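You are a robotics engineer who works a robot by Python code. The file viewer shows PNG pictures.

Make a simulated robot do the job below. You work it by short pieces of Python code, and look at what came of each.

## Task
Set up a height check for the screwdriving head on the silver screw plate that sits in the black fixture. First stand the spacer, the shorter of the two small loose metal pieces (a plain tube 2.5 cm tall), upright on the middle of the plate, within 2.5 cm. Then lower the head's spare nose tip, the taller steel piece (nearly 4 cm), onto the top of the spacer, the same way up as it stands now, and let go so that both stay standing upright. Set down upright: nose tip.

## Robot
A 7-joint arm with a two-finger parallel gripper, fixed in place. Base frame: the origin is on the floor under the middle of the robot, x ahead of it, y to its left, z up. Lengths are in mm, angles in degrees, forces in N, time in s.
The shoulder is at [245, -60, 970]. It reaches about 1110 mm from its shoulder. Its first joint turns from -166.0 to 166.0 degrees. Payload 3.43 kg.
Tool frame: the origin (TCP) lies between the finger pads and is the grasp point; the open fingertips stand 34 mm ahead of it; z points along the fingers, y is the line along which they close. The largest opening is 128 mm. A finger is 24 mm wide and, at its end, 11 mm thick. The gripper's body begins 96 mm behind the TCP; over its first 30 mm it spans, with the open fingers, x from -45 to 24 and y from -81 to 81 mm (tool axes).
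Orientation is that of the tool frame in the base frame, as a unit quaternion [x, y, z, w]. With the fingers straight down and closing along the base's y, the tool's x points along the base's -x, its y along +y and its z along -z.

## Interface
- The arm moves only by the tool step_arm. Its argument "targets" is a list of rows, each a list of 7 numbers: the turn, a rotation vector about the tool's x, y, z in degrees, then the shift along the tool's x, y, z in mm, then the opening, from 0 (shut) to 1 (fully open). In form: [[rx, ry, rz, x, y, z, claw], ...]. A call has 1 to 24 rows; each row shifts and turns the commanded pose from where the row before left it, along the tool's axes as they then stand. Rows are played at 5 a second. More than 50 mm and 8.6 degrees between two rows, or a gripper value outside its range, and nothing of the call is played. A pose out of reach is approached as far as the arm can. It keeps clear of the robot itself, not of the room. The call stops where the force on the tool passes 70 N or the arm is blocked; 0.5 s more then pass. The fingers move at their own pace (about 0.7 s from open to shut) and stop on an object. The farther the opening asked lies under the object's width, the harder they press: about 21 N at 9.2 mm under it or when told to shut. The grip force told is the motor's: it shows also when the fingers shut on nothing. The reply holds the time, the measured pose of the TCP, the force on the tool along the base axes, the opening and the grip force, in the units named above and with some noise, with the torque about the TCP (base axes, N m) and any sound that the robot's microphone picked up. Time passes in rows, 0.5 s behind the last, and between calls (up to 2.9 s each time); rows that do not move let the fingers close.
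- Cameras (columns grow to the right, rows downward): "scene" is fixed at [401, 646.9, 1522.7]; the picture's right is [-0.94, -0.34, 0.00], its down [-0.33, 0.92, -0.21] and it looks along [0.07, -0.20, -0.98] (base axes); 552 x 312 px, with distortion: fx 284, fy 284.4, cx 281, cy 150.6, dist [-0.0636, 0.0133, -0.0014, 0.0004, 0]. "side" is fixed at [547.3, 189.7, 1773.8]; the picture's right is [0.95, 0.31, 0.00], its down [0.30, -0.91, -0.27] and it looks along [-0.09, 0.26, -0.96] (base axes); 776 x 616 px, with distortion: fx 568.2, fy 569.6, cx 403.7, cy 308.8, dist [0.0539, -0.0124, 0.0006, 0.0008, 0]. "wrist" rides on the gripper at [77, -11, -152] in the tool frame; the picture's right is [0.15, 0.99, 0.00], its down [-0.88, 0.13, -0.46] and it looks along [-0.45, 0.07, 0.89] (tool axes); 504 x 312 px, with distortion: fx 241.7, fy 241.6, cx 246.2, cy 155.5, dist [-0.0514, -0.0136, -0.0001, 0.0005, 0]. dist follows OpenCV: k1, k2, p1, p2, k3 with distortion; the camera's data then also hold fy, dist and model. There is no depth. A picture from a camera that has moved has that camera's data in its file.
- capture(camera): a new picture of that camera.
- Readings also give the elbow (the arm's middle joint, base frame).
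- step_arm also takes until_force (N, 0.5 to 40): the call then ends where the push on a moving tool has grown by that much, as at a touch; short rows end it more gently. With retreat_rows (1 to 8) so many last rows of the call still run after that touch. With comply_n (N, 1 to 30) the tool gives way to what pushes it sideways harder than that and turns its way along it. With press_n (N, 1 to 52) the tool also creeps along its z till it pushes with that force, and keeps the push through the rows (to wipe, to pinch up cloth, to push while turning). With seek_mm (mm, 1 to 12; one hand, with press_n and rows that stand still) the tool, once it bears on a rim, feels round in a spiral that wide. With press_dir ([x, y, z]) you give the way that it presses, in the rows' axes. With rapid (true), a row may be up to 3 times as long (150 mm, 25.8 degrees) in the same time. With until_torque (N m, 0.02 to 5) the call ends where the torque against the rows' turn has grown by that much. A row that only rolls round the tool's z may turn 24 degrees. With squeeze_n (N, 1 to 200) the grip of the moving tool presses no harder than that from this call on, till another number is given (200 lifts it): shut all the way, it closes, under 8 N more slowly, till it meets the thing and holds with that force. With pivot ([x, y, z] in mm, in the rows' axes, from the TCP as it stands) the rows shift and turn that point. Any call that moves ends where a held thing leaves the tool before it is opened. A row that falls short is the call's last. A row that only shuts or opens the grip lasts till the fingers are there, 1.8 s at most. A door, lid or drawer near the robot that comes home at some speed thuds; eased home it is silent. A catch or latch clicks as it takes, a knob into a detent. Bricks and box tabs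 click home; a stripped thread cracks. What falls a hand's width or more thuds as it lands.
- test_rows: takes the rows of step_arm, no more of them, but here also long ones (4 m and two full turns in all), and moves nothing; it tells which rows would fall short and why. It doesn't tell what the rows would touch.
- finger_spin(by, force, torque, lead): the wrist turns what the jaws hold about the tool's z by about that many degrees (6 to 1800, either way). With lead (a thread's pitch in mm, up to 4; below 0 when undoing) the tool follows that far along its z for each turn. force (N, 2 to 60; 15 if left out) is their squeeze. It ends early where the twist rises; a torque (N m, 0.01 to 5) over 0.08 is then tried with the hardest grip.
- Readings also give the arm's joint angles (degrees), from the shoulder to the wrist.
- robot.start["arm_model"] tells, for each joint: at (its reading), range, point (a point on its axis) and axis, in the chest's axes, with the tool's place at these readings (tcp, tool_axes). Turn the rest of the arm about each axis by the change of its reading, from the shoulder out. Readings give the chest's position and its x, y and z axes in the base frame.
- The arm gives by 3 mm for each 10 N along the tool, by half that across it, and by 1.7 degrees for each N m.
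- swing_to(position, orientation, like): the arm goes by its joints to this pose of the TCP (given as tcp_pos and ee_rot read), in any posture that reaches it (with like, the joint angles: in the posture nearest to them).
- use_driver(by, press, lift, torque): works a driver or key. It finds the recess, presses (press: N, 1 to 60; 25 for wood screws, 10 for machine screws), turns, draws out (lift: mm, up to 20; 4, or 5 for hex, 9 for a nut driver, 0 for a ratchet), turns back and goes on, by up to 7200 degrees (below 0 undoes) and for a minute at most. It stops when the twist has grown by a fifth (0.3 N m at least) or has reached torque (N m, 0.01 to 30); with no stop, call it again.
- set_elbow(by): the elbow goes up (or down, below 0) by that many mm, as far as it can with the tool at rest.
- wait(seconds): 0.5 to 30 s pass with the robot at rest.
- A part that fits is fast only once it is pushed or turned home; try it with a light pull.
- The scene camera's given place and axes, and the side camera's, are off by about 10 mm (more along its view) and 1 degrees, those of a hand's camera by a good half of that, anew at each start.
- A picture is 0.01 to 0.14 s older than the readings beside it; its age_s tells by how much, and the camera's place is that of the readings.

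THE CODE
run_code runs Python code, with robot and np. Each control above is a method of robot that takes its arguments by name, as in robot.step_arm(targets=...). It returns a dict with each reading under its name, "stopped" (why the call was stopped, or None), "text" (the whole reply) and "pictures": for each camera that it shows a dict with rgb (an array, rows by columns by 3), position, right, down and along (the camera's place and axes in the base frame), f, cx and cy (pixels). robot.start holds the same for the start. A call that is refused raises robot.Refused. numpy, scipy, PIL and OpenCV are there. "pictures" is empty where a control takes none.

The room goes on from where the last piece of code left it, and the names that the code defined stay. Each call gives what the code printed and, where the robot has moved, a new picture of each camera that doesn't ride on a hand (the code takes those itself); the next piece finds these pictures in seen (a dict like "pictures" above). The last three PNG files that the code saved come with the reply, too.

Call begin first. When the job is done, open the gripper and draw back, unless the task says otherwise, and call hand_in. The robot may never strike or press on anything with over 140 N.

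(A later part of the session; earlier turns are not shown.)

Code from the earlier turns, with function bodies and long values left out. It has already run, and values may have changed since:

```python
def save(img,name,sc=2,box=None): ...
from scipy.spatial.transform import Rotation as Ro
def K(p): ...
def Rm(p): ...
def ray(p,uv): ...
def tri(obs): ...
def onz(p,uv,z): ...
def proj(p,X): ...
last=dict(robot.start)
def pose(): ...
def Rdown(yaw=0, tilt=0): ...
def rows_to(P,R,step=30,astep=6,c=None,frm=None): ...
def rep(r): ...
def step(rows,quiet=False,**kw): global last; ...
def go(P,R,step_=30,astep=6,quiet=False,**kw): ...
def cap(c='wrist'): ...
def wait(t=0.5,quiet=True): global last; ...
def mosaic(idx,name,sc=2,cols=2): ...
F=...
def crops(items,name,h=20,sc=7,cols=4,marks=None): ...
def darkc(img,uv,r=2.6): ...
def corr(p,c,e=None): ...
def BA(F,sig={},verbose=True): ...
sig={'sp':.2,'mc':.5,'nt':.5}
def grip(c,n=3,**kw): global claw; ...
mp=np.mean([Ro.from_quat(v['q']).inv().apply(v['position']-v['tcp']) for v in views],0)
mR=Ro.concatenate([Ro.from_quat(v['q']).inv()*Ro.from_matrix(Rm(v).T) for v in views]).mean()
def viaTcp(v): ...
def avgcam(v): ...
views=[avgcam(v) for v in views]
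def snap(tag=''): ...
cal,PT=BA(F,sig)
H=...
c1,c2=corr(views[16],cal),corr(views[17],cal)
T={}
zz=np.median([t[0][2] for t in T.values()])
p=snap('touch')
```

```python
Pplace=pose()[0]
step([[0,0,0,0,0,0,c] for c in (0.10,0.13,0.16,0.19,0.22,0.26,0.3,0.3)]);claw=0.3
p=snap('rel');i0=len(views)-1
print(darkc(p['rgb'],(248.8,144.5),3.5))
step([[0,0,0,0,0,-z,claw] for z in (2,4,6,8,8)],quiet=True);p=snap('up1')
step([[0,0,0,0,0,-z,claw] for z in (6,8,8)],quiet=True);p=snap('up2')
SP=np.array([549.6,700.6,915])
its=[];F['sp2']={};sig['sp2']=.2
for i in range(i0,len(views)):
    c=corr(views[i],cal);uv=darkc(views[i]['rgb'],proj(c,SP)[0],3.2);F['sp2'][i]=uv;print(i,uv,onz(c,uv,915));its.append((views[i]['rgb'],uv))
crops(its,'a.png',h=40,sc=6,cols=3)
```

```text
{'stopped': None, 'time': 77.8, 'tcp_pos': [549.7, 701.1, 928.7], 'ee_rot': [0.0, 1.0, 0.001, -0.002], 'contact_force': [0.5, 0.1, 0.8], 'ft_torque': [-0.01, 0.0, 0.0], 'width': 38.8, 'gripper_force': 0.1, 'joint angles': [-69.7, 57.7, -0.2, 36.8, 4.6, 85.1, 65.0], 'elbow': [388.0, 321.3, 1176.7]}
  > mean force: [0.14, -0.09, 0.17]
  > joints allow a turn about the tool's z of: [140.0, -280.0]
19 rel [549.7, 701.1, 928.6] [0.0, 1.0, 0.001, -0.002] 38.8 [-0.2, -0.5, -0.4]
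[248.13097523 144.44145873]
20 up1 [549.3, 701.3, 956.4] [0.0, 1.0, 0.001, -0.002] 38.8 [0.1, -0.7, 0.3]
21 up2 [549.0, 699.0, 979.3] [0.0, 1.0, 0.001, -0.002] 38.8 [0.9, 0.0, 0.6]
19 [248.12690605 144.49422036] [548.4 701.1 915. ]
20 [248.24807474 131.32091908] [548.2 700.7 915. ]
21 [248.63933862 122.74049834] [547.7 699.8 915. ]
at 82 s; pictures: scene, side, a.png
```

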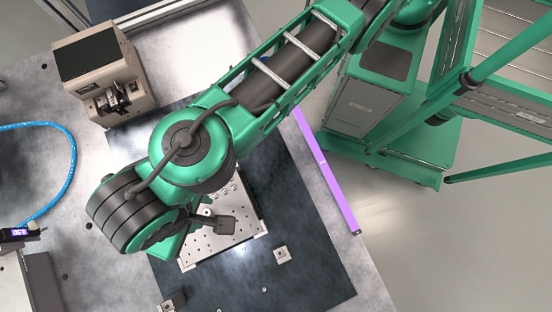

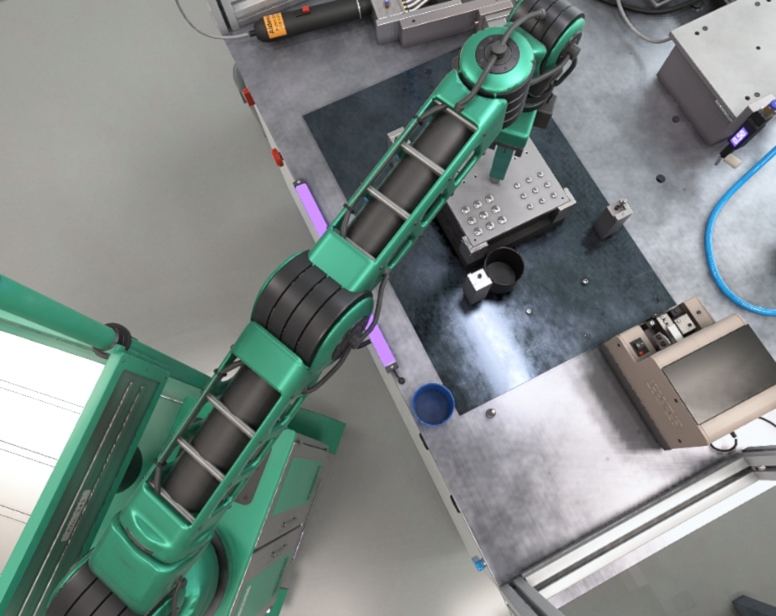

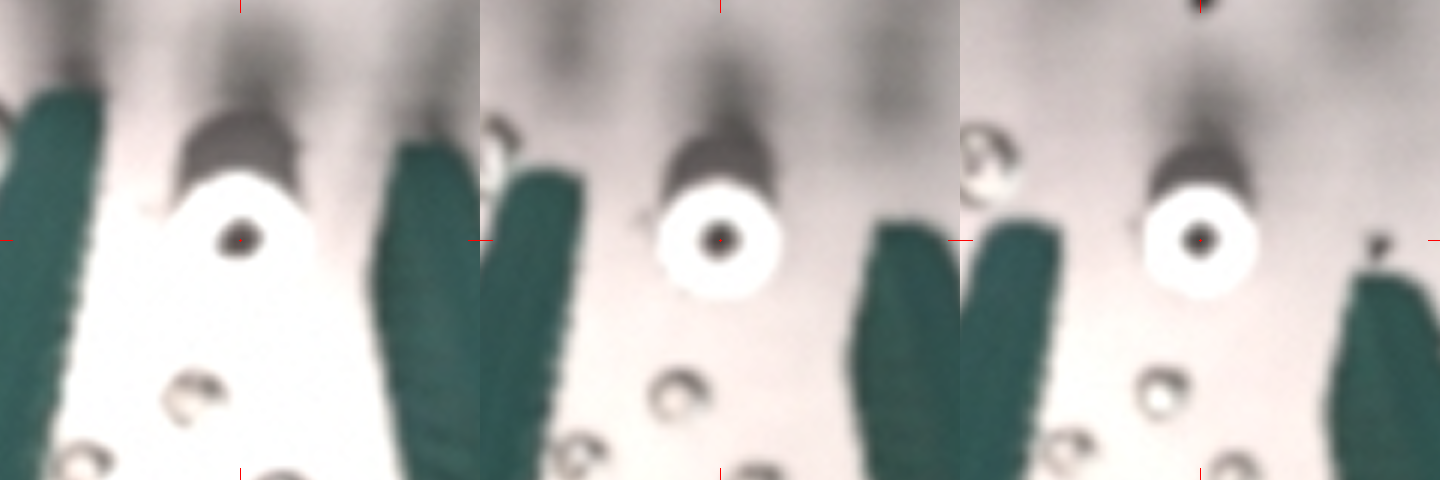

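```python
go([552,680,1010],Rdown(0),step_=15,quiet=True)
p=snap('plate3')
go([655,335,1000],Rdown(0),step_=25,quiet=True)
go([659,328.7,900],Rdown(0),step_=15,quiet=True)
p=snap('nose1');i1=len(views)-1
go([659,328.7,880],Rdown(0),step_=6,quiet=True)
p=snap('nose2')
its=[];mk=[]
for i in (i1,i1+1):
    c=corr(views[i],cal);P=views[i]['tcp']
    its.append((views[i]['rgb'],proj(c,PT['nt'])[0]));mk.append(proj(c,[PT['nt']-[0,0,38],[P[0],P[1],838]]))
crops(its,'a.png',h=35,sc=10,cols=2,marks=mk)
save(p['rgb'],'b.png',2)
```

```text
22 plate3 [552.2, 680.6, 1010.7] [0.002, 1.0, -0.002, 0.003] 38.8 [-0.7, -0.1, 0.3]
23 nose1 [660.9, 329.9, 900.1] [-0.001, 1.0, 0.001, -0.002] 38.8 [0.6, 0.2, 0.5]
24 nose2 [659.2, 327.4, 880.4] [-0.001, 1.0, 0.001, -0.002] 38.8 [-0.7, 0.6, -0.5]
at 91 s; pictures: scene, side, a.png, b.png
```

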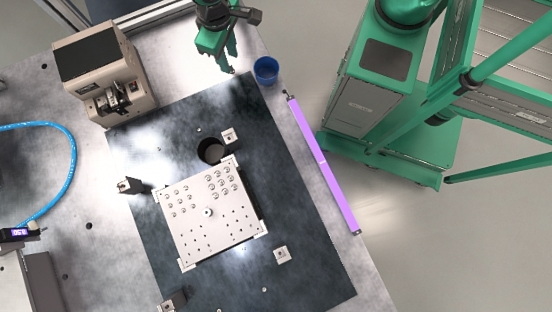

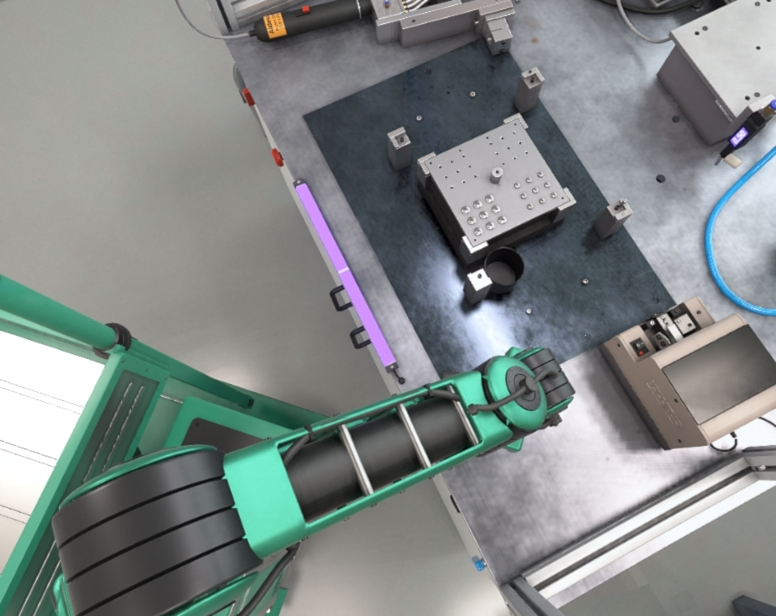

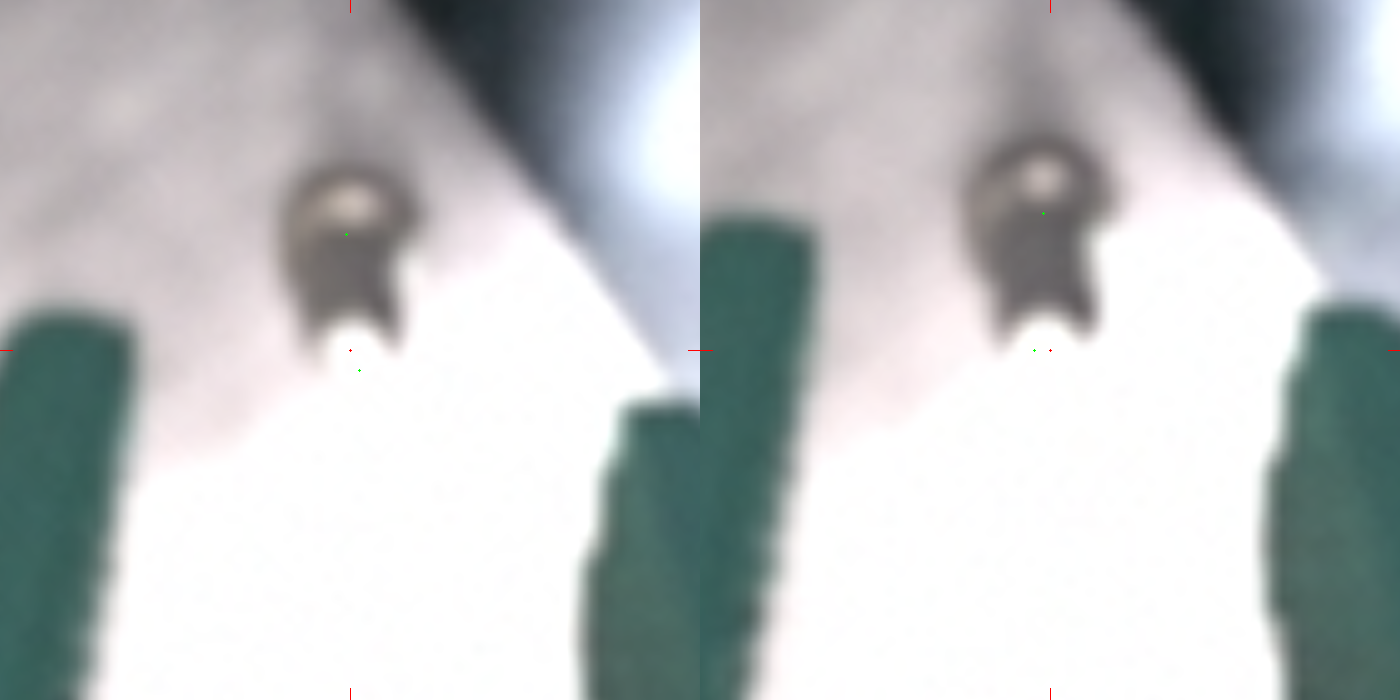

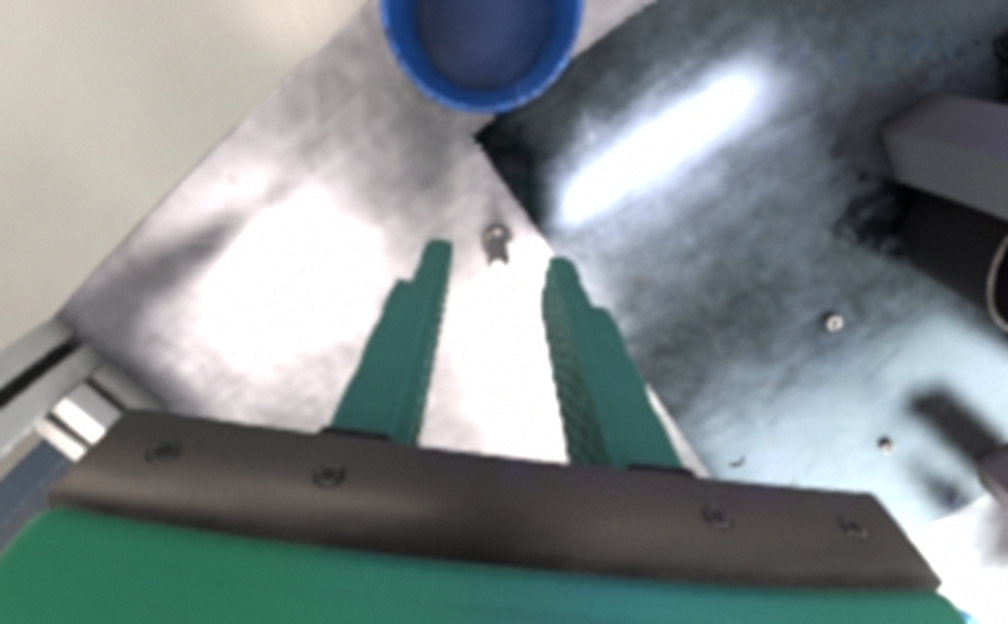

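```python
def toolcam(v):
    # calibrated camera in the tool frame
    c=corr(v,cal);q=dict(c)
    n=dict(v);n['position']=mp;n['right'],n['down'],n['along']=mR.as_matrix().T
    return corr(n,cal)
TC=toolcam(views[14])
print('spacer in tool',onz(TC,(248.85,144.5),15.4))
go([659,328.7,849],Rdown(0),step_=4,until_force=5,quiet=True)
p=snap('nose3');c=corr(p,cal);P,R=pose()
crops([(p['rgb'],proj(c,PT['nt'])[0])],'a.png',h=45,sc=12,cols=1,marks=[list(proj(c,[PT['nt']-[0,0,38]]))+list(proj(TC,[[0,0.5,P[2]-838],[0,0.5,P[2]-800]]))])
print(proj(c,PT['nt']),proj(TC,[0,0.5,P[2]-838]))
```

```text
spacer in tool [ 0.7  0.3 15.4]
25 nose3 [658.2, 330.3, 848.1] [-0.001, 1.0, -0.002, 0.002] 38.8 [-0.1, -0.2, 0.0]
[[245.68037834 149.00060726]] [[249.07568823 148.30098238]]
at 94 s; pictures: scene, side, a.png
```

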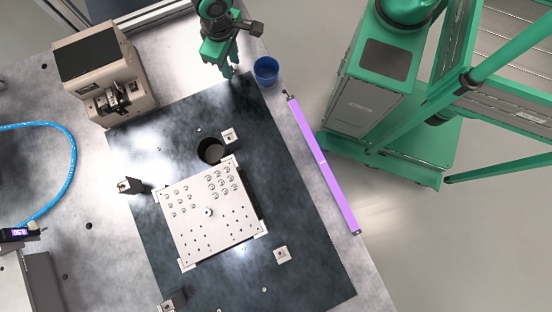

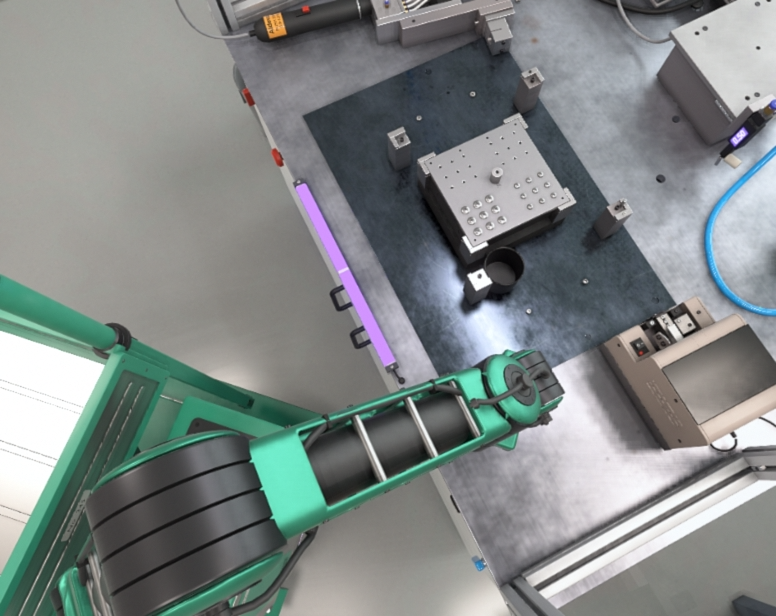

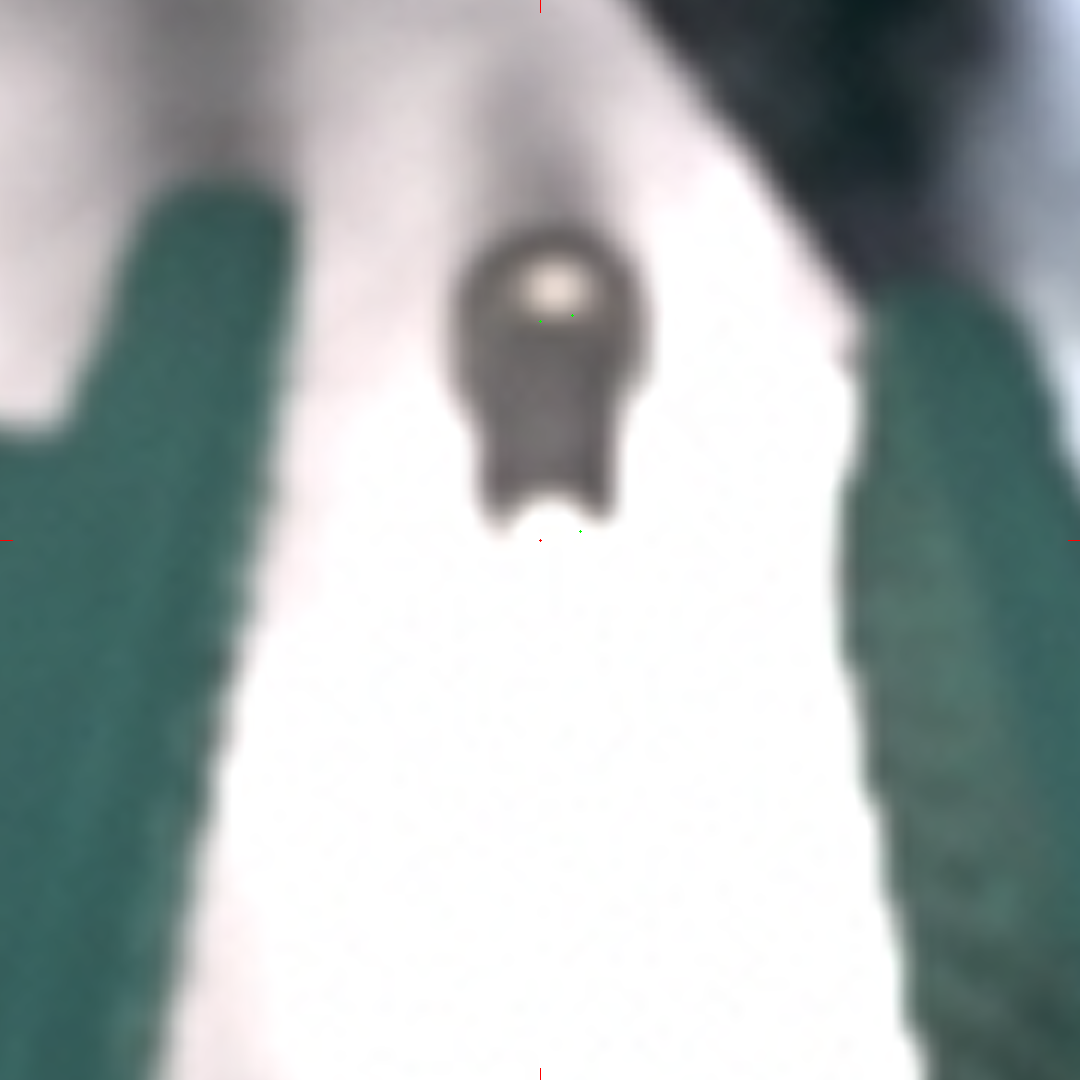

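```python
claw=0.17
step([[0,0,0,-0.4,-1.5,-0.6,0.3],[0,0,0,0,0,0,0.24],[0,0,0,0,0,0,0.2],[0,0,0,0,0,0,claw],[0,0,0,0,0,0,claw]])
p=snap('nose4');c=corr(p,cal);P,R=pose();ppre=p
crops([(p['rgb'],(248,140))],'a.png',h=35,sc=14,cols=1,marks=[list(proj(TC,[[0,0.3,P[2]-838],[0,0.3,P[2]-800]]))])
```

```text
{'stopped': None, 'time': 95.0, 'tcp_pos': [658.6, 327.6, 850.5], 'ee_rot': [-0.001, 1.0, -0.002, 0.001], 'contact_force': [0.0, -0.3, 0.6], 'ft_torque': [0.0, -0.01, 0.0], 'width': 21.9, 'gripper_force': 0.0, 'joint angles': [-48.3, 26.2, -5.5, 108.0, -2.4, 45.4, 45.0], 'elbow': [403.4, 116.4, 1363.1]}
  > mean force: [-0.05, 0.08, 0.09]
  > joints allow a turn about the tool's z of: [130.0, -230.0]
26 nose4 [658.5, 327.6, 850.5] [-0.001, 1.0, -0.002, 0.001] 21.9 [-0.9, 1.3, 0.5]
at 96 s; pictures: scene, side, a.png
```

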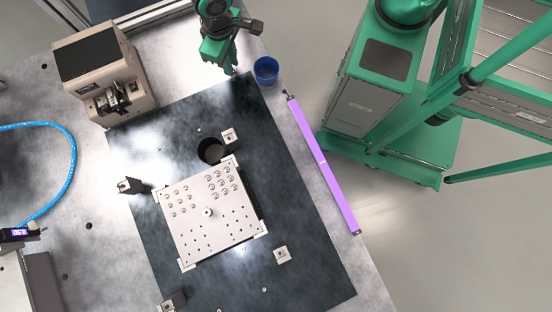

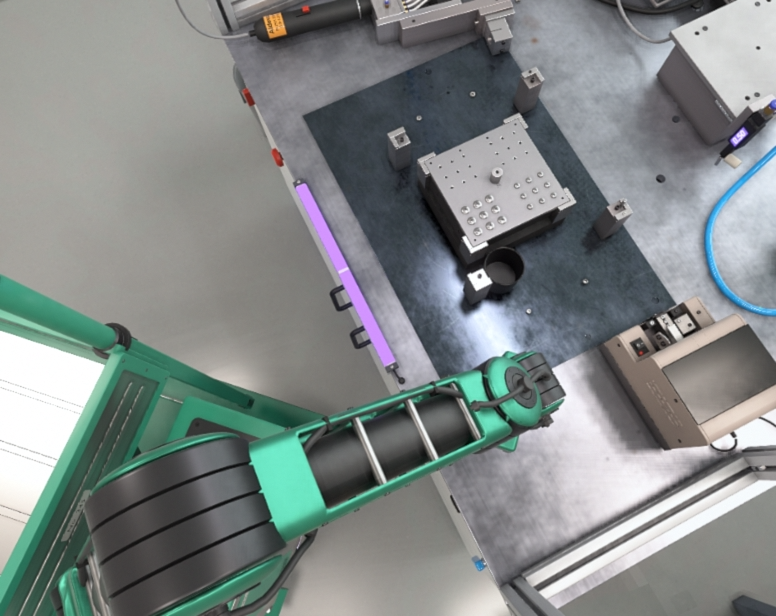

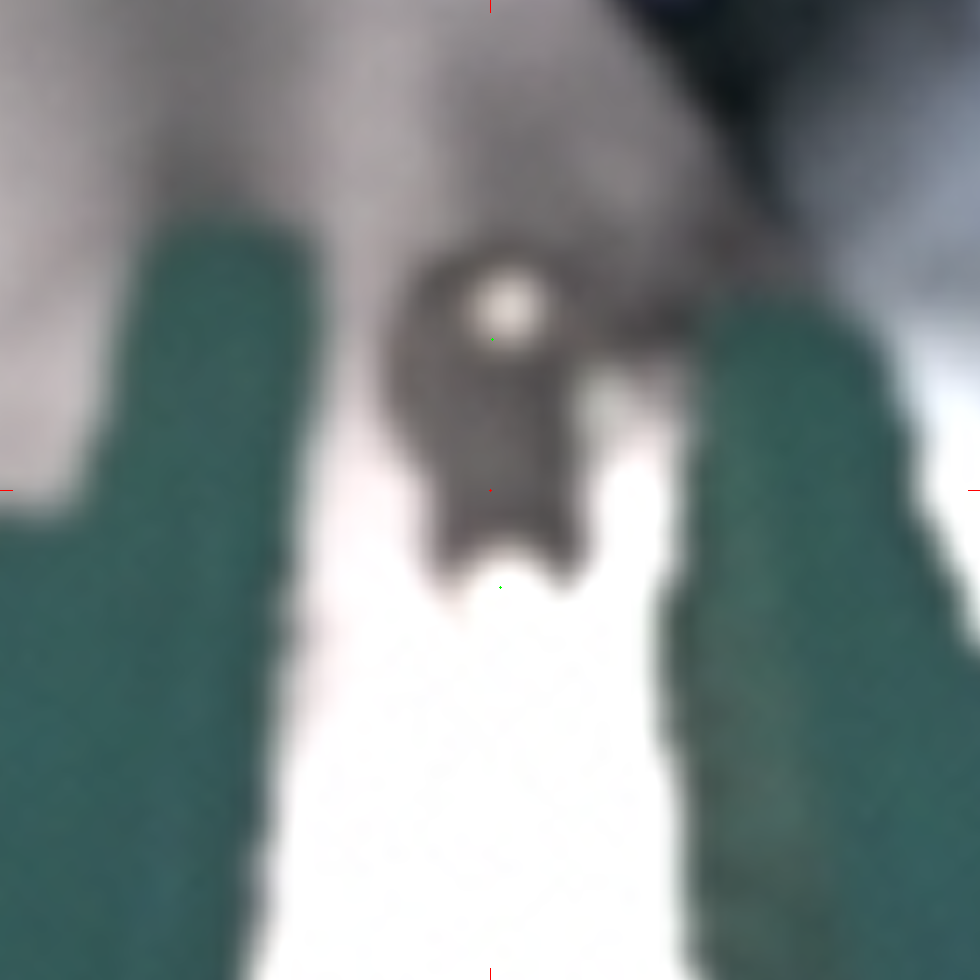

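```python
grip(0.0,n=8,squeeze_n=6)
grip(0.0,n=5,squeeze_n=14)
p=snap('gripnose');pg=p;Pg_n,Rg_n=pose()
step([[0,0,0,0,0,-z,0] for z in (1,2,3,5,8,10,10)])
p=snap('liftnose')
m=list(proj(TC,[[0,0.3,Pg_n[2]-838],[0,0.3,Pg_n[2]-800]]))
crops([(ppre['rgb'],(248,138)),(pg['rgb'],(248,138)),(p['rgb'],(248,138))],'a.png',h=25,sc=10,cols=3,marks=[m,m,m])
```

```text
{'stopped': None, 'time': 98.5, 'tcp_pos': [658.3, 327.9, 850.7], 'ee_rot': [-0.002, 1.0, 0.0, 0.002], 'contact_force': [0.5, -0.3, -0.5], 'ft_torque': [-0.03, -0.01, -0.01], 'width': 9.6, 'gripper_force': 11.5, 'joint angles': [-48.3, 26.0, -5.4, 108.2, -2.3, 45.1, 45.0], 'elbow': [403.4, 116.4, 1363.1]}
  > mean force: [-0.03, -0.03, 0.03]
  > joints allow a turn about the tool's z of: [130.0, -230.0]
{'stopped': None, 'time': 99.6, 'tcp_pos': [658.5, 327.5, 850.7], 'ee_rot': [-0.002, 1.0, 0.0, 0.002], 'contact_force': [-0.1, -0.4, -0.4], 'ft_torque': [-0.01, 0.01, 0.04], 'width': 9.5, 'gripper_force': 13.6, 'joint angles': [-48.3, 26.0, -5.5, 108.2, -2.3, 45.1, 45.0], 'elbow': [406.2, 115.2, 1360.4]}
  > mean force: [0.07, -0.06, -0.04]
  > joints allow a turn about the tool's z of: [130.0, -230.0]
27 gripnose [658.5, 327.5, 850.7] [-0.002, 1.0, 0.0, 0.002] 9.5 [-0.5, -0.5, -0.6]
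{'stopped': None, 'time': 102.0, 'tcp_pos': [659.3, 329.2, 889.5], 'ee_rot': [-0.002, 1.0, 0.0, 0.002], 'contact_force': [-0.4, 0.7, 0.2], 'ft_torque': [0.03, -0.02, -0.02], 'width': 9.5, 'gripper_force': 13.9, 'joint angles': [-49.8, 23.2, -7.4, 106.2, -3.4, 49.9, 45.5], 'elbow': [386.9, 104.8, 1370.8]}
  > joints allow a turn about the tool's z of: [130.0, -230.0]
28 liftnose [659.3, 329.0, 889.5] [-0.002, 1.0, 0.0, 0.002] 9.5 [0.3, 0.0, 0.3]
at 102 s; pictures: scene, side, a.png
```

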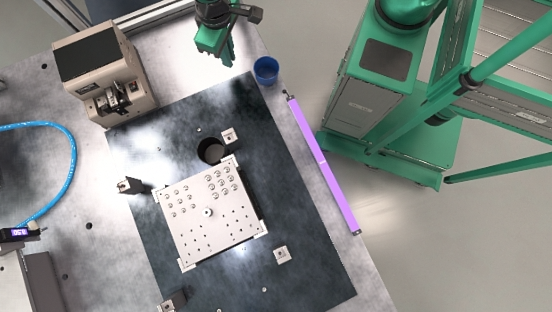

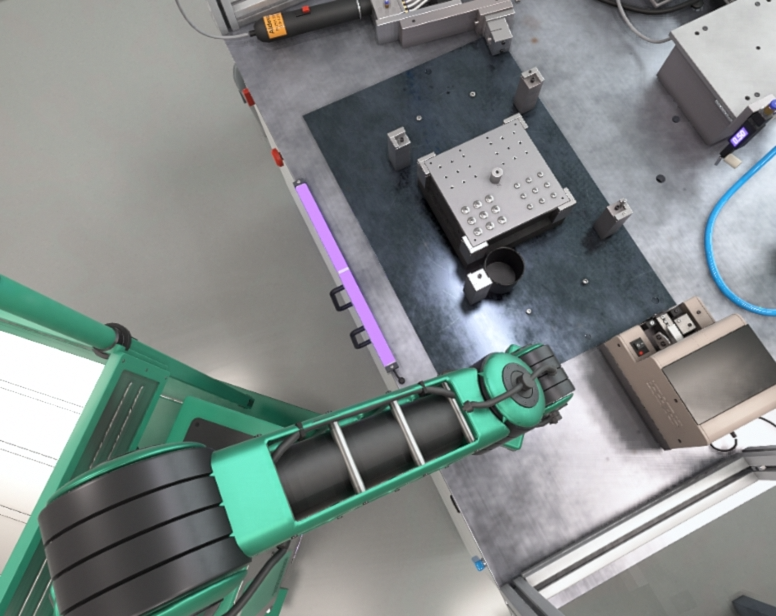

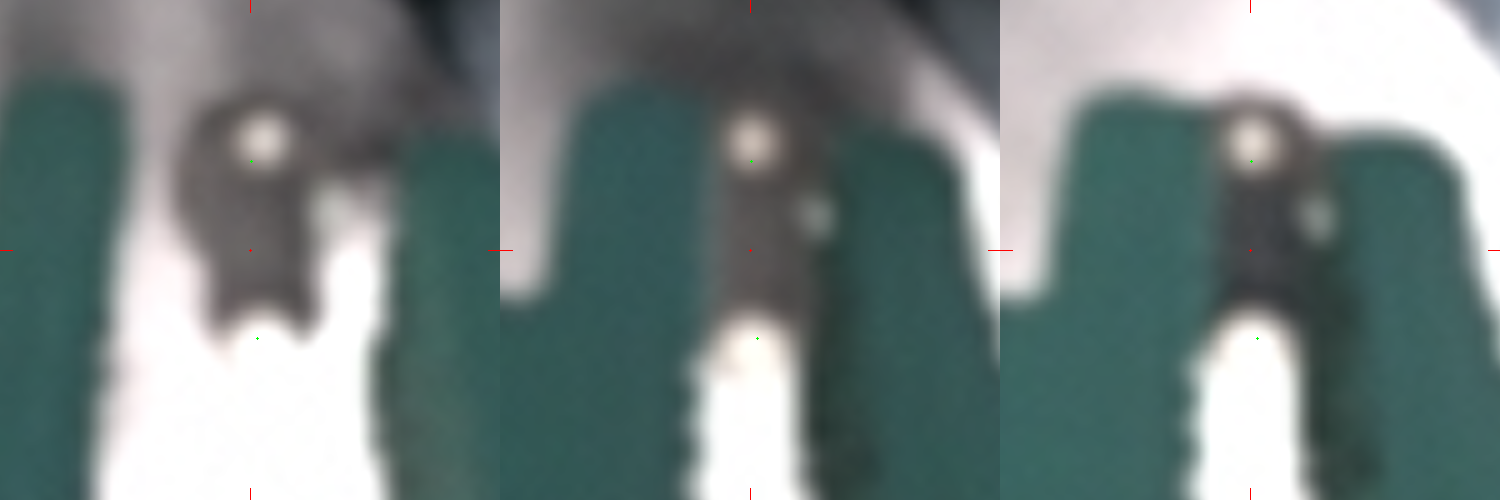

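```python
go([655,335,1020],Rdown(0),step_=20,quiet=True)
go([552,680,1020],Rdown(0),step_=20,quiet=True)
go([547.9,700.5,1010],Rdown(0),step_=8,quiet=True)
p=snap('hover1');save(p['rgb'],'b.png',3)
SP=np.array([548.3,700.5,914.7])
c=corr(p,cal);uv=darkc(p['rgb'],proj(c,SP)[0],2.6);print(uv,onz(c,uv,914.7),onz(TC,uv,p['tcp'][2]-914.7))
crops([(views[28]['rgb'],(248,130)),(p['rgb'],(248,130))],'a.png',h=35,sc=10,cols=2,marks=[[uv],[uv]])
```

```text
29 hover1 [544.2, 696.9, 1011.3] [-0.001, 1.0, -0.002, -0.001] 9.5 [0.7, -0.3, 0.1]
[250.51826752 117.04457382] [547.3 700.7 914.7] [-2.9  3.9 96.6]
at 111 s; pictures: scene, side, b.png, a.png
```

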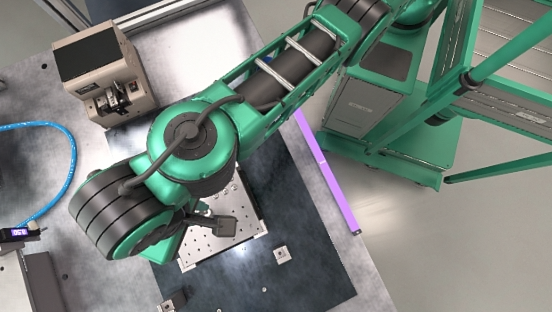

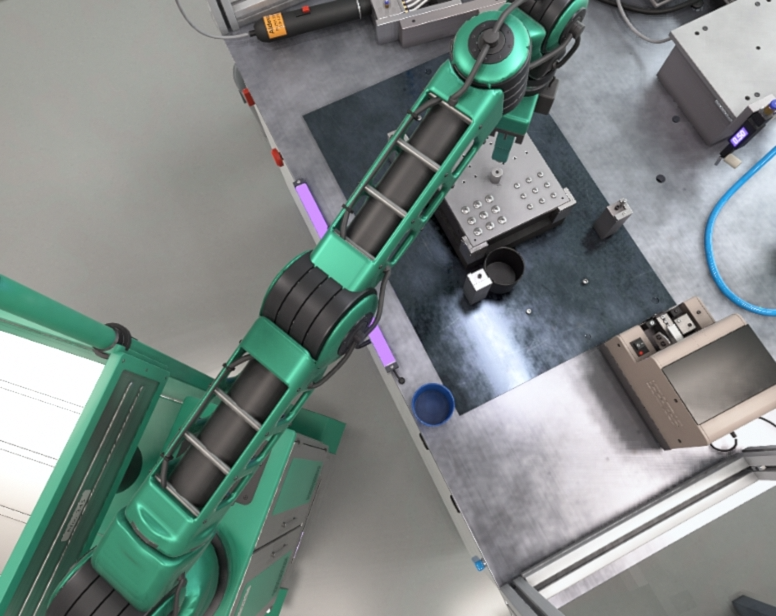

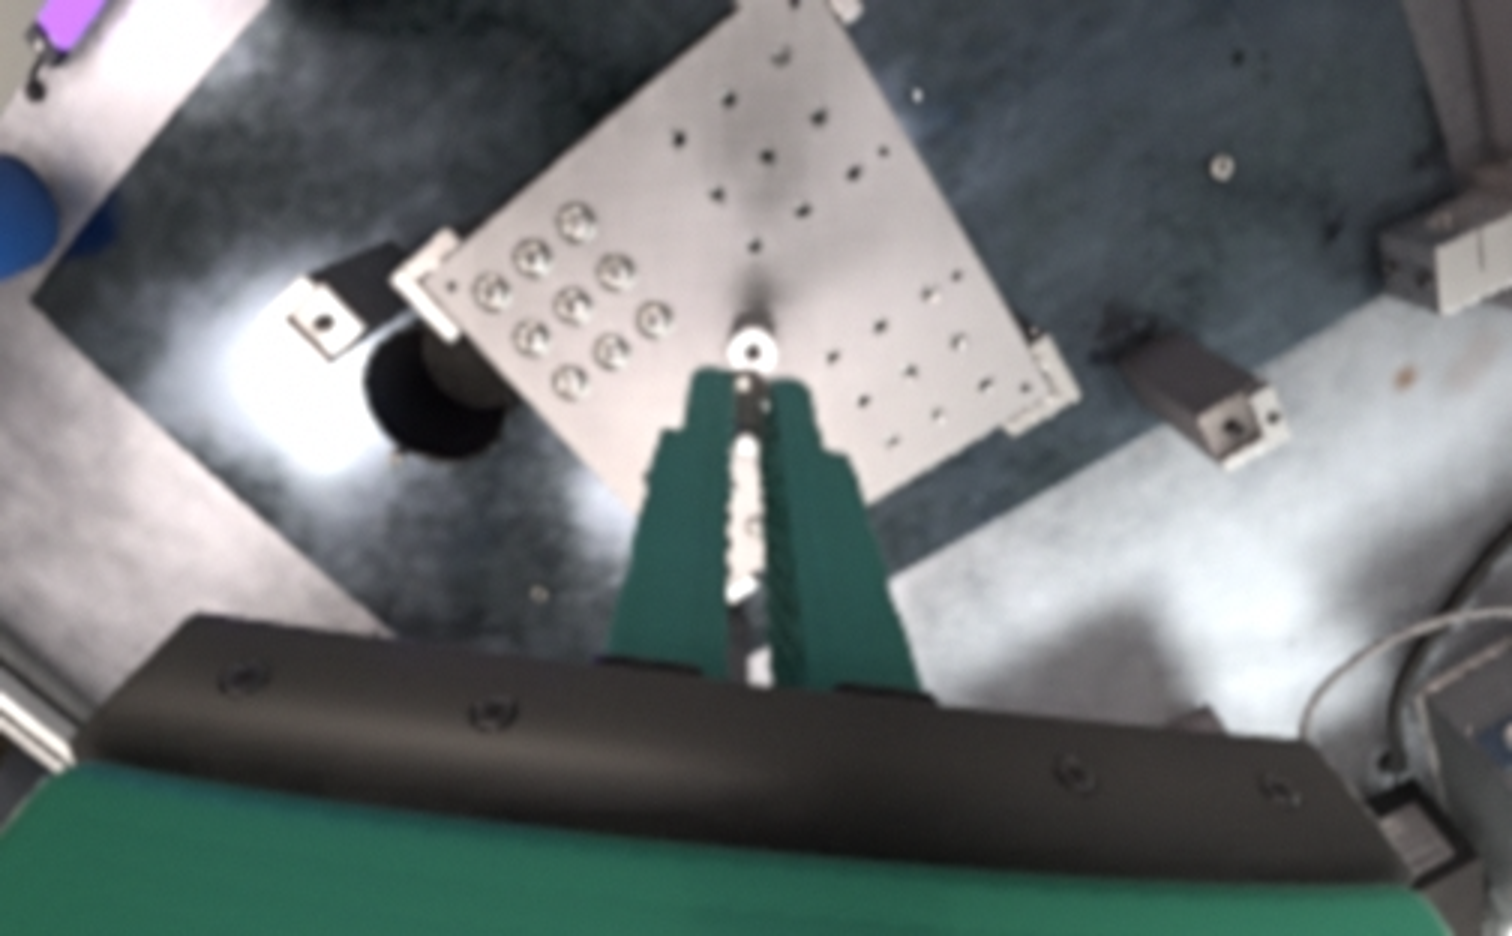

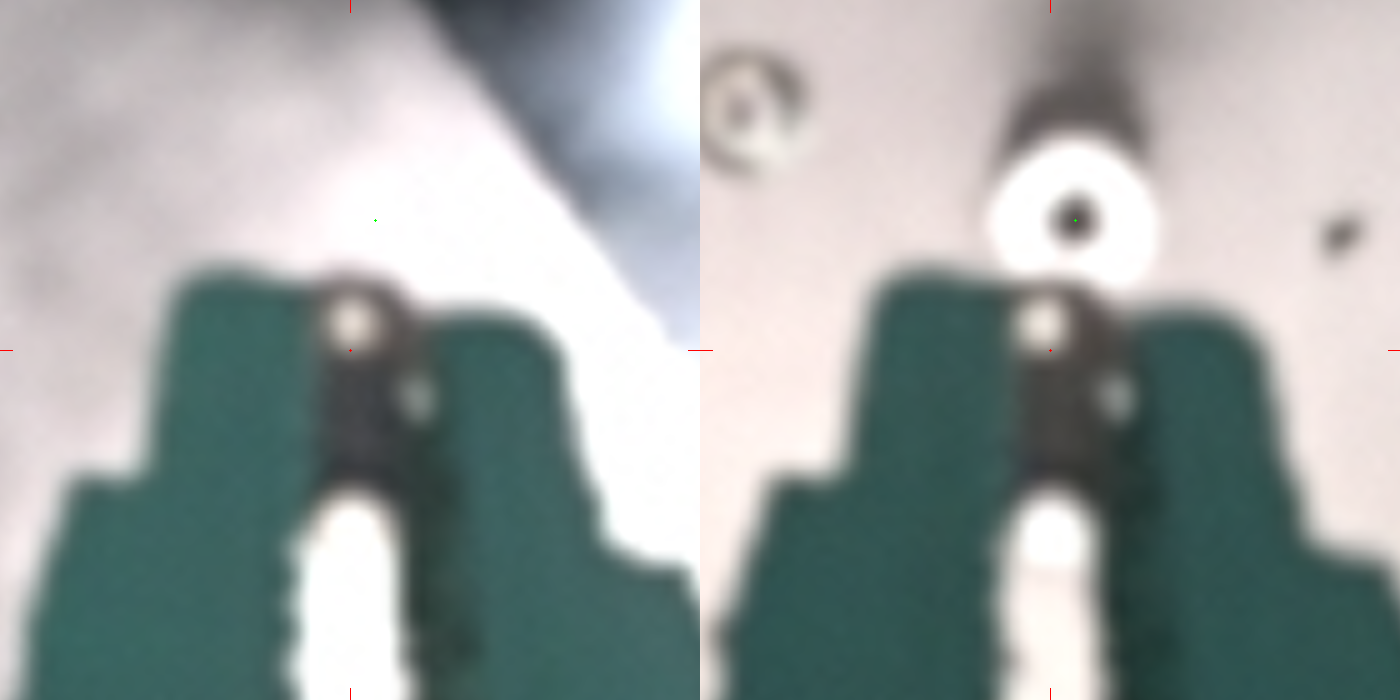

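```python
rep(last)
print(robot.test_rows(targets=rows_to([547.6,700.6,1010],Rdown(0),8))['text'])
go([547.6,700.6,995],Rdown(0),step_=4)
p=snap('hover2')
c=corr(p,cal);uv=darkc(p['rgb'],proj(c,SP)[0],2.6);print(uv,onz(c,uv,914.7),onz(TC,uv,p['tcp'][2]-914.7))
crops([(p['rgb'],(248,130))],'a.png',h=35,sc=10,cols=1,marks=[[uv]])
```

```text
{'stopped': None, 'time': 110.8, 'tcp_pos': [544.2, 696.9, 1011.3], 'ee_rot': [-0.001, 1.0, -0.002, -0.001], 'contact_force': [0.7, -0.3, 0.1], 'ft_torque': [-0.02, -0.02, -0.02], 'width': 9.5, 'gripper_force': 13.3, 'joint angles': [-70.4, 62.0, -2.1, 16.2, 5.0, 101.7, 64.4], 'elbow': [387.6, 339.2, 1149.5]}
  > mean force: [0.05, -0.17, -0.86]
would fall short: row 1 (row 1: the arm is stretched; short by 7.0 mm and 0.0 degrees; no clear posture reaches the last pose from here; it does with the tool turned by [30.0, 0.0, 0.0] degrees about the base axes)
{'stopped': None, 'time': 112.4, 'tcp_pos': [548.9, 703.5, 994.0], 'ee_rot': [-0.001, 1.0, -0.002, 0.0], 'contact_force': [0.3, 0.6, 0.1], 'ft_torque': [0.0, 0.0, -0.02], 'width': 9.5, 'gripper_force': 13.6, 'joint angles': [-69.7, 66.0, -1.2, 10.2, 1.0, 103.5, 68.2], 'elbow': [396.6, 346.1, 1117.6]}
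  > joints allow a turn about the tool's z of: [110.0, -50.0]
30 hover2 [548.9, 703.5, 994.1] [-0.001, 1.0, -0.002, 0.0] 9.5 [-0.1, 0.2, -0.2]
[244.6657626  118.11646458] [549.  700.2 914.7] [ 0.6 -3.  79.4]
at 113 s; pictures: scene, side, a.png
```

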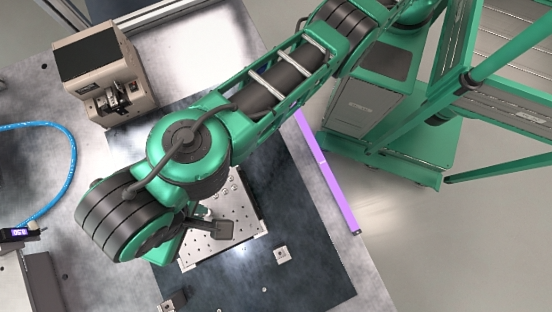

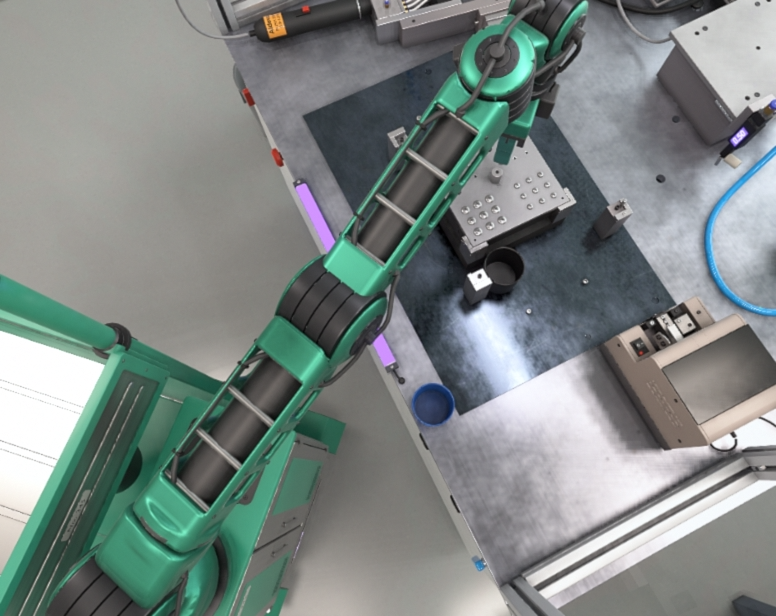

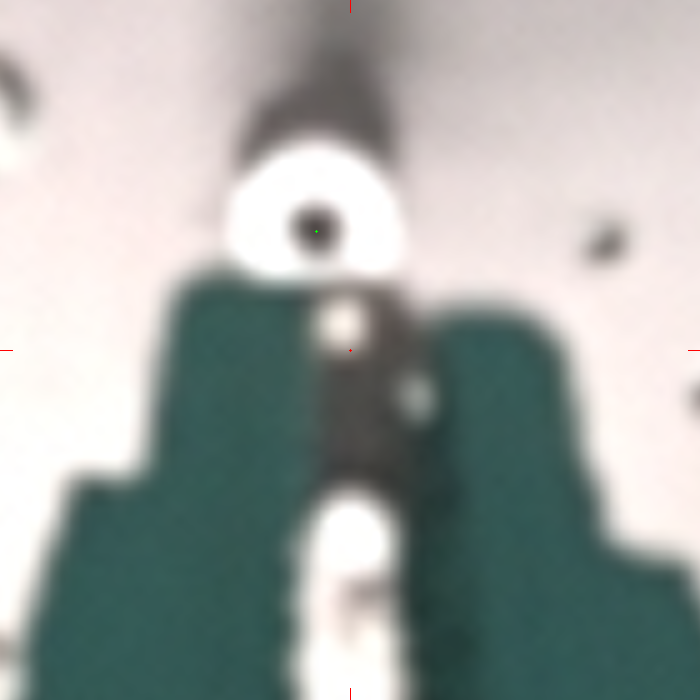

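```python
go([547.8,700.5,985],Rdown(0),step_=3)
wait(0.5)
go([547.8,700.5,982],Rdown(0),step_=3)
p=snap('hover3')
# landmarks on the plate, measured against the spacer's hole
L0={'h1':(483.1,663.7),'h2':(467.9,679.3),'h3':(468.5,711.1),'h4':(499.3,680),'h7':(500.2,711.4),'h8':(515.6,696.5),'h9':(484,695.5),'c1':(547.4,583.8)}
F['sp2'][29]=darkc(views[29]['rgb'],(250.5,117),2.6)
F['sp2'][30]=darkc(views[30]['rgb'],(244.7,118.1),2.6)
F['sp2'][22]=darkc(views[22]['rgb'],proj(corr(views[22],cal),SP)[0],2.6)
def marks(v):
    c=corr(v,cal);o={}
    for k,xy in L0.items():
        uv=proj(c,[*xy,889.7])[0]
        if 8<uv[0]<495 and 8<uv[1]<200:
            o[k]=onz(c,darkc(v['rgb'],uv,2.4),889.7)[:2]
    return o
rel={k:[] for k in L0}
for i,uv in F['sp2'].items():
    sp=onz(corr(views[i],cal),uv,914.7)[:2];print(i,sp)
    for k,x in marks(views[i]).items(): rel[k].append(x-sp)
for k in rel: print(k,np.round(np.mean(rel[k],0),1),np.round(np.std(rel[k],0),1),len(rel[k]))
rel={k:np.median(v,0) for k,v in rel.items()}
def where(v):
    m=marks(v);sp=np.median([m[k]-rel[k] for k in m],0)
    R=Ro.from_quat(v['q']);c=corr(v,cal)
    uv=proj(c,[*sp,914.7])[0]
    t=onz(TC,uv,v['tcp'][2]-914.7)
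    return sp.round(1),t
print(where(p))
crops([(p['rgb'],(248,130))],'a.png',h=35,sc=10,cols=1)
```

```text
{'stopped': None, 'time': 114.1, 'tcp_pos': [549.2, 701.5, 985.2], 'ee_rot': [0.004, 1.0, 0.005, 0.003], 'contact_force': [0.0, 0.0, 0.1], 'ft_torque': [-0.01, 0.02, 0.0], 'width': 9.5, 'gripper_force': 13.5, 'joint angles': [-69.8, 59.2, -1.1, 25.9, 1.2, 94.0, 68.4], 'elbow': [387.4, 326.0, 1168.6]}
  > joints allow a turn about the tool's z of: [120.0, -70.0]
{'stopped': None, 'time': 115.4, 'tcp_pos': [546.4, 701.2, 983.7], 'ee_rot': [0.001, 1.0, 0.0, -0.001], 'contact_force': [-0.6, 0.1, -0.3], 'ft_torque': [-0.02, -0.04, 0.01], 'width': 9.5, 'gripper_force': 13.6, 'joint angles': [-69.8, 59.6, -0.9, 25.3, 1.2, 94.9, 68.3], 'elbow': [388.4, 328.7, 1164.8]}
  > joints allow a turn about the tool's z of: [120.0, -60.0]
31 hover3 [546.5, 701.1, 983.4] [0.001, 1.0, -0.001, -0.001] 9.5 [-0.1, 0.1, 0.6]
19 [548.6 701.1]
20 [548.3 700.8]
21 [547.8 699.8]
29 [547.3 700.7]
30 [549.  700.2]
22 [549.4 700.8]
h1 [-65.4 -36.7] [0.2 0.1] 6
h2 [-80.8 -21.1] [0.2 0.1] 6
h3 [-80.   10.6] [0.2 0.1] 6
h4 [-49.2 -20.5] [0.2 0.2] 6
h7 [-48.4  11.1] [0.2 0.2] 6
h8 [-33.2  -4.2] [0.3 0.1] 6
h9 [-64.6  -5. ] [0.2 0.1] 6
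c1 [  -0.8 -117.2] [0.1 0.3] 6
(array([548.3, 700.4]), array([-1.9, -0.5, 68.7]))
at 116 s; pictures: scene, side, a.png
```

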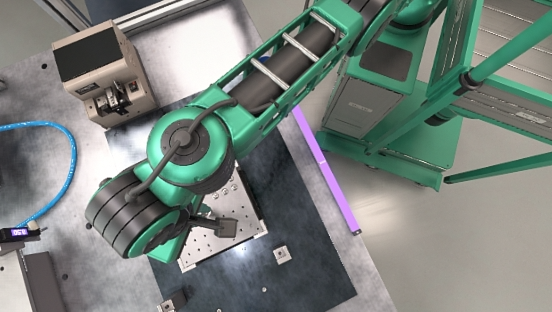

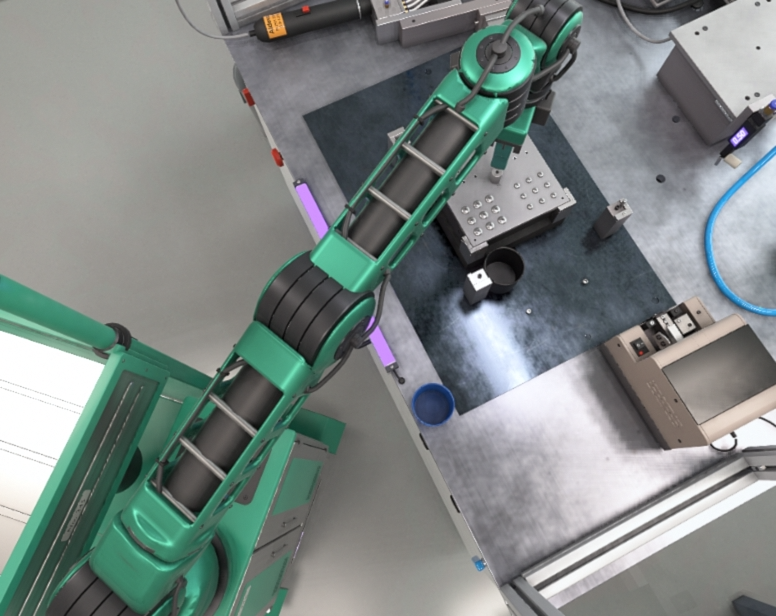

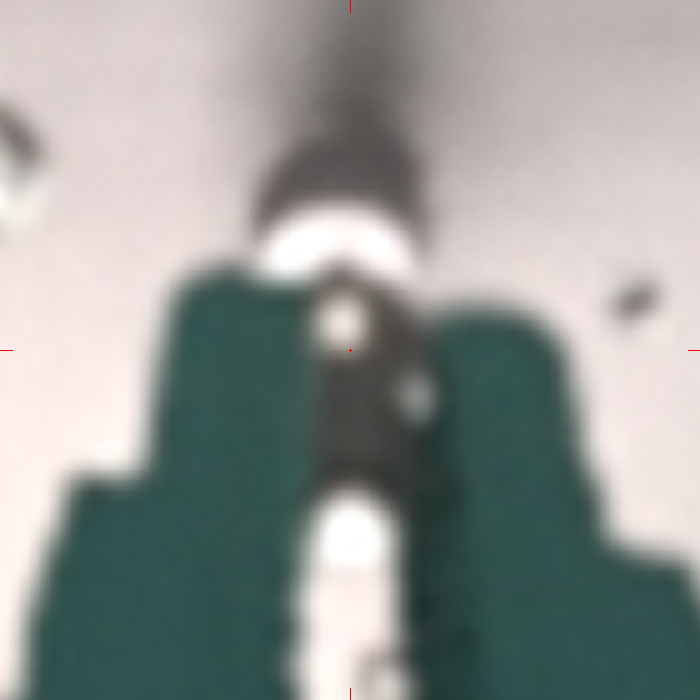

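```python
step([[0,0,0,-1.4/5,-0.5/5,2.8,0]]*5)
p=snap('hover4');print(where(p))
wait(2.0,quiet=False)
crops([(p['rgb'],(248,130))],'a.png',h=35,sc=10,cols=1)
```

```text
{'stopped': None, 'time': 117.1, 'tcp_pos': [548.0, 700.7, 969.8], 'ee_rot': [0.001, 1.0, 0.0, -0.001], 'contact_force': [0.7, 0.2, -0.7], 'ft_torque': [-0.02, 0.02, 0.01], 'width': 9.5, 'gripper_force': 13.4, 'joint angles': [-69.7, 58.7, -0.8, 29.2, 1.3, 92.0, 68.0], 'elbow': [388.5, 326.4, 1173.4]}
  > joints allow a turn about the tool's z of: [130.0, -90.0]
32 hover4 [547.9, 700.7, 969.6] [0.001, 1.0, -0.001, -0.001] 9.5 [-0.3, -0.1, -0.3]
(array([548.2, 700.2]), array([-0.1,  0.2, 54.9]))
{'stopped': None, 'time': 119.6, 'tcp_pos': [548.0, 700.6, 969.6], 'ee_rot': [0.001, 1.0, -0.001, -0.001], 'contact_force': [0.3, -0.8, -0.1], 'ft_torque': [-0.02, -0.01, 0.0], 'width': 9.5, 'gripper_force': 13.3, 'joint angles': [-69.7, 58.7, -0.8, 29.2, 1.3, 91.9, 68.1], 'elbow': [388.5, 326.4, 1173.4]}
  > mean force: [-0.15, 0.04, -0.08]
at 120 s; pictures: scene, side, a.png
```

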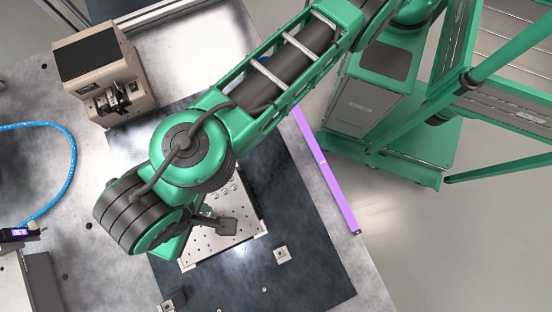

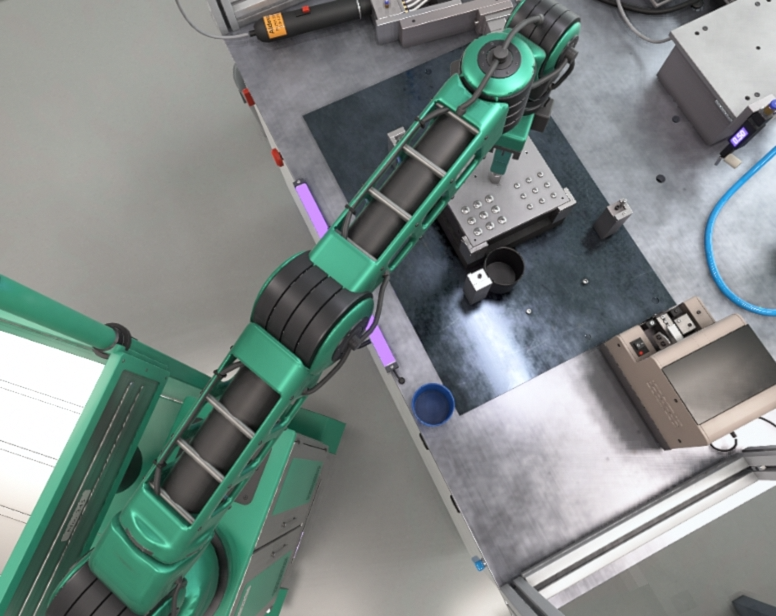

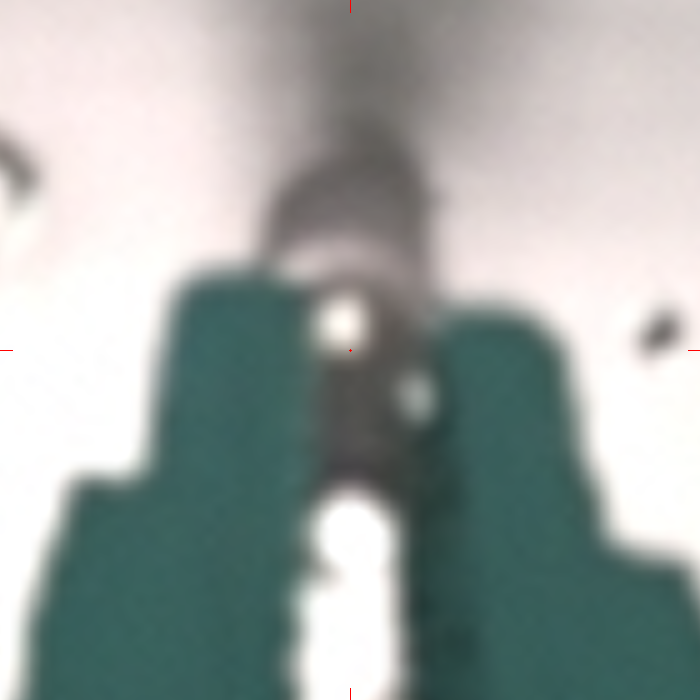

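```python
r=step([[0,0,0,-0.2,-0.1,0.4,0]]+[[0,0,0,0,0,0.4,0]]*19,until_force=2.2)
wait(2.0,quiet=False)
p=snap('touch2');print(where(p))
crops([(views[32]['rgb'],(248,130)),(p['rgb'],(248,130))],'a.png',h=35,sc=10,cols=2)
```

```text
{'stopped': "stopped in row 13: the force on the tool changed by as much as was asked; the commanded pose now lies on the row's line, as far along as the tool got", 'time': 122.7, 'tcp_pos': [547.5, 700.1, 964.3], 'ee_rot': [0.001, 1.0, -0.001, -0.001], 'contact_force': [0.3, 0.3, -0.5], 'ft_torque': [0.02, -0.02, -0.02], 'width': 9.5, 'gripper_force': 13.9, 'joint angles': [-69.6, 58.3, -0.8, 30.7, 1.4, 90.8, 67.9], 'elbow': [386.2, 326.2, 1173.1]}
  > joints allow a turn about the tool's z of: [130.0, -270.0]
  > stopped in row 13: the force on the tool changed by as much as was asked; the commanded pose now lies on the row's line, as far along as the tool got
{'stopped': None, 'time': 124.7, 'tcp_pos': [547.4, 700.2, 964.4], 'ee_rot': [0.001, 1.0, -0.001, -0.001], 'contact_force': [-0.2, 0.5, 0.0], 'ft_torque': [0.01, -0.01, -0.03], 'width': 9.5, 'gripper_force': 13.4, 'joint angles': [-69.7, 58.3, -0.8, 30.7, 1.4, 90.8, 67.9], 'elbow': [386.2, 326.2, 1173.1]}
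  > mean force: [-0.1, 0.11, -0.18]
33 touch2 [547.4, 700.2, 964.4] [0.001, 1.0, -0.001, -0.001] 9.5 [0.1, -0.2, -1.6]
(array([548. , 700.6]), array([ 0.1,  0.5, 49.7]))
at 125 s; pictures: scene, side, a.png
```

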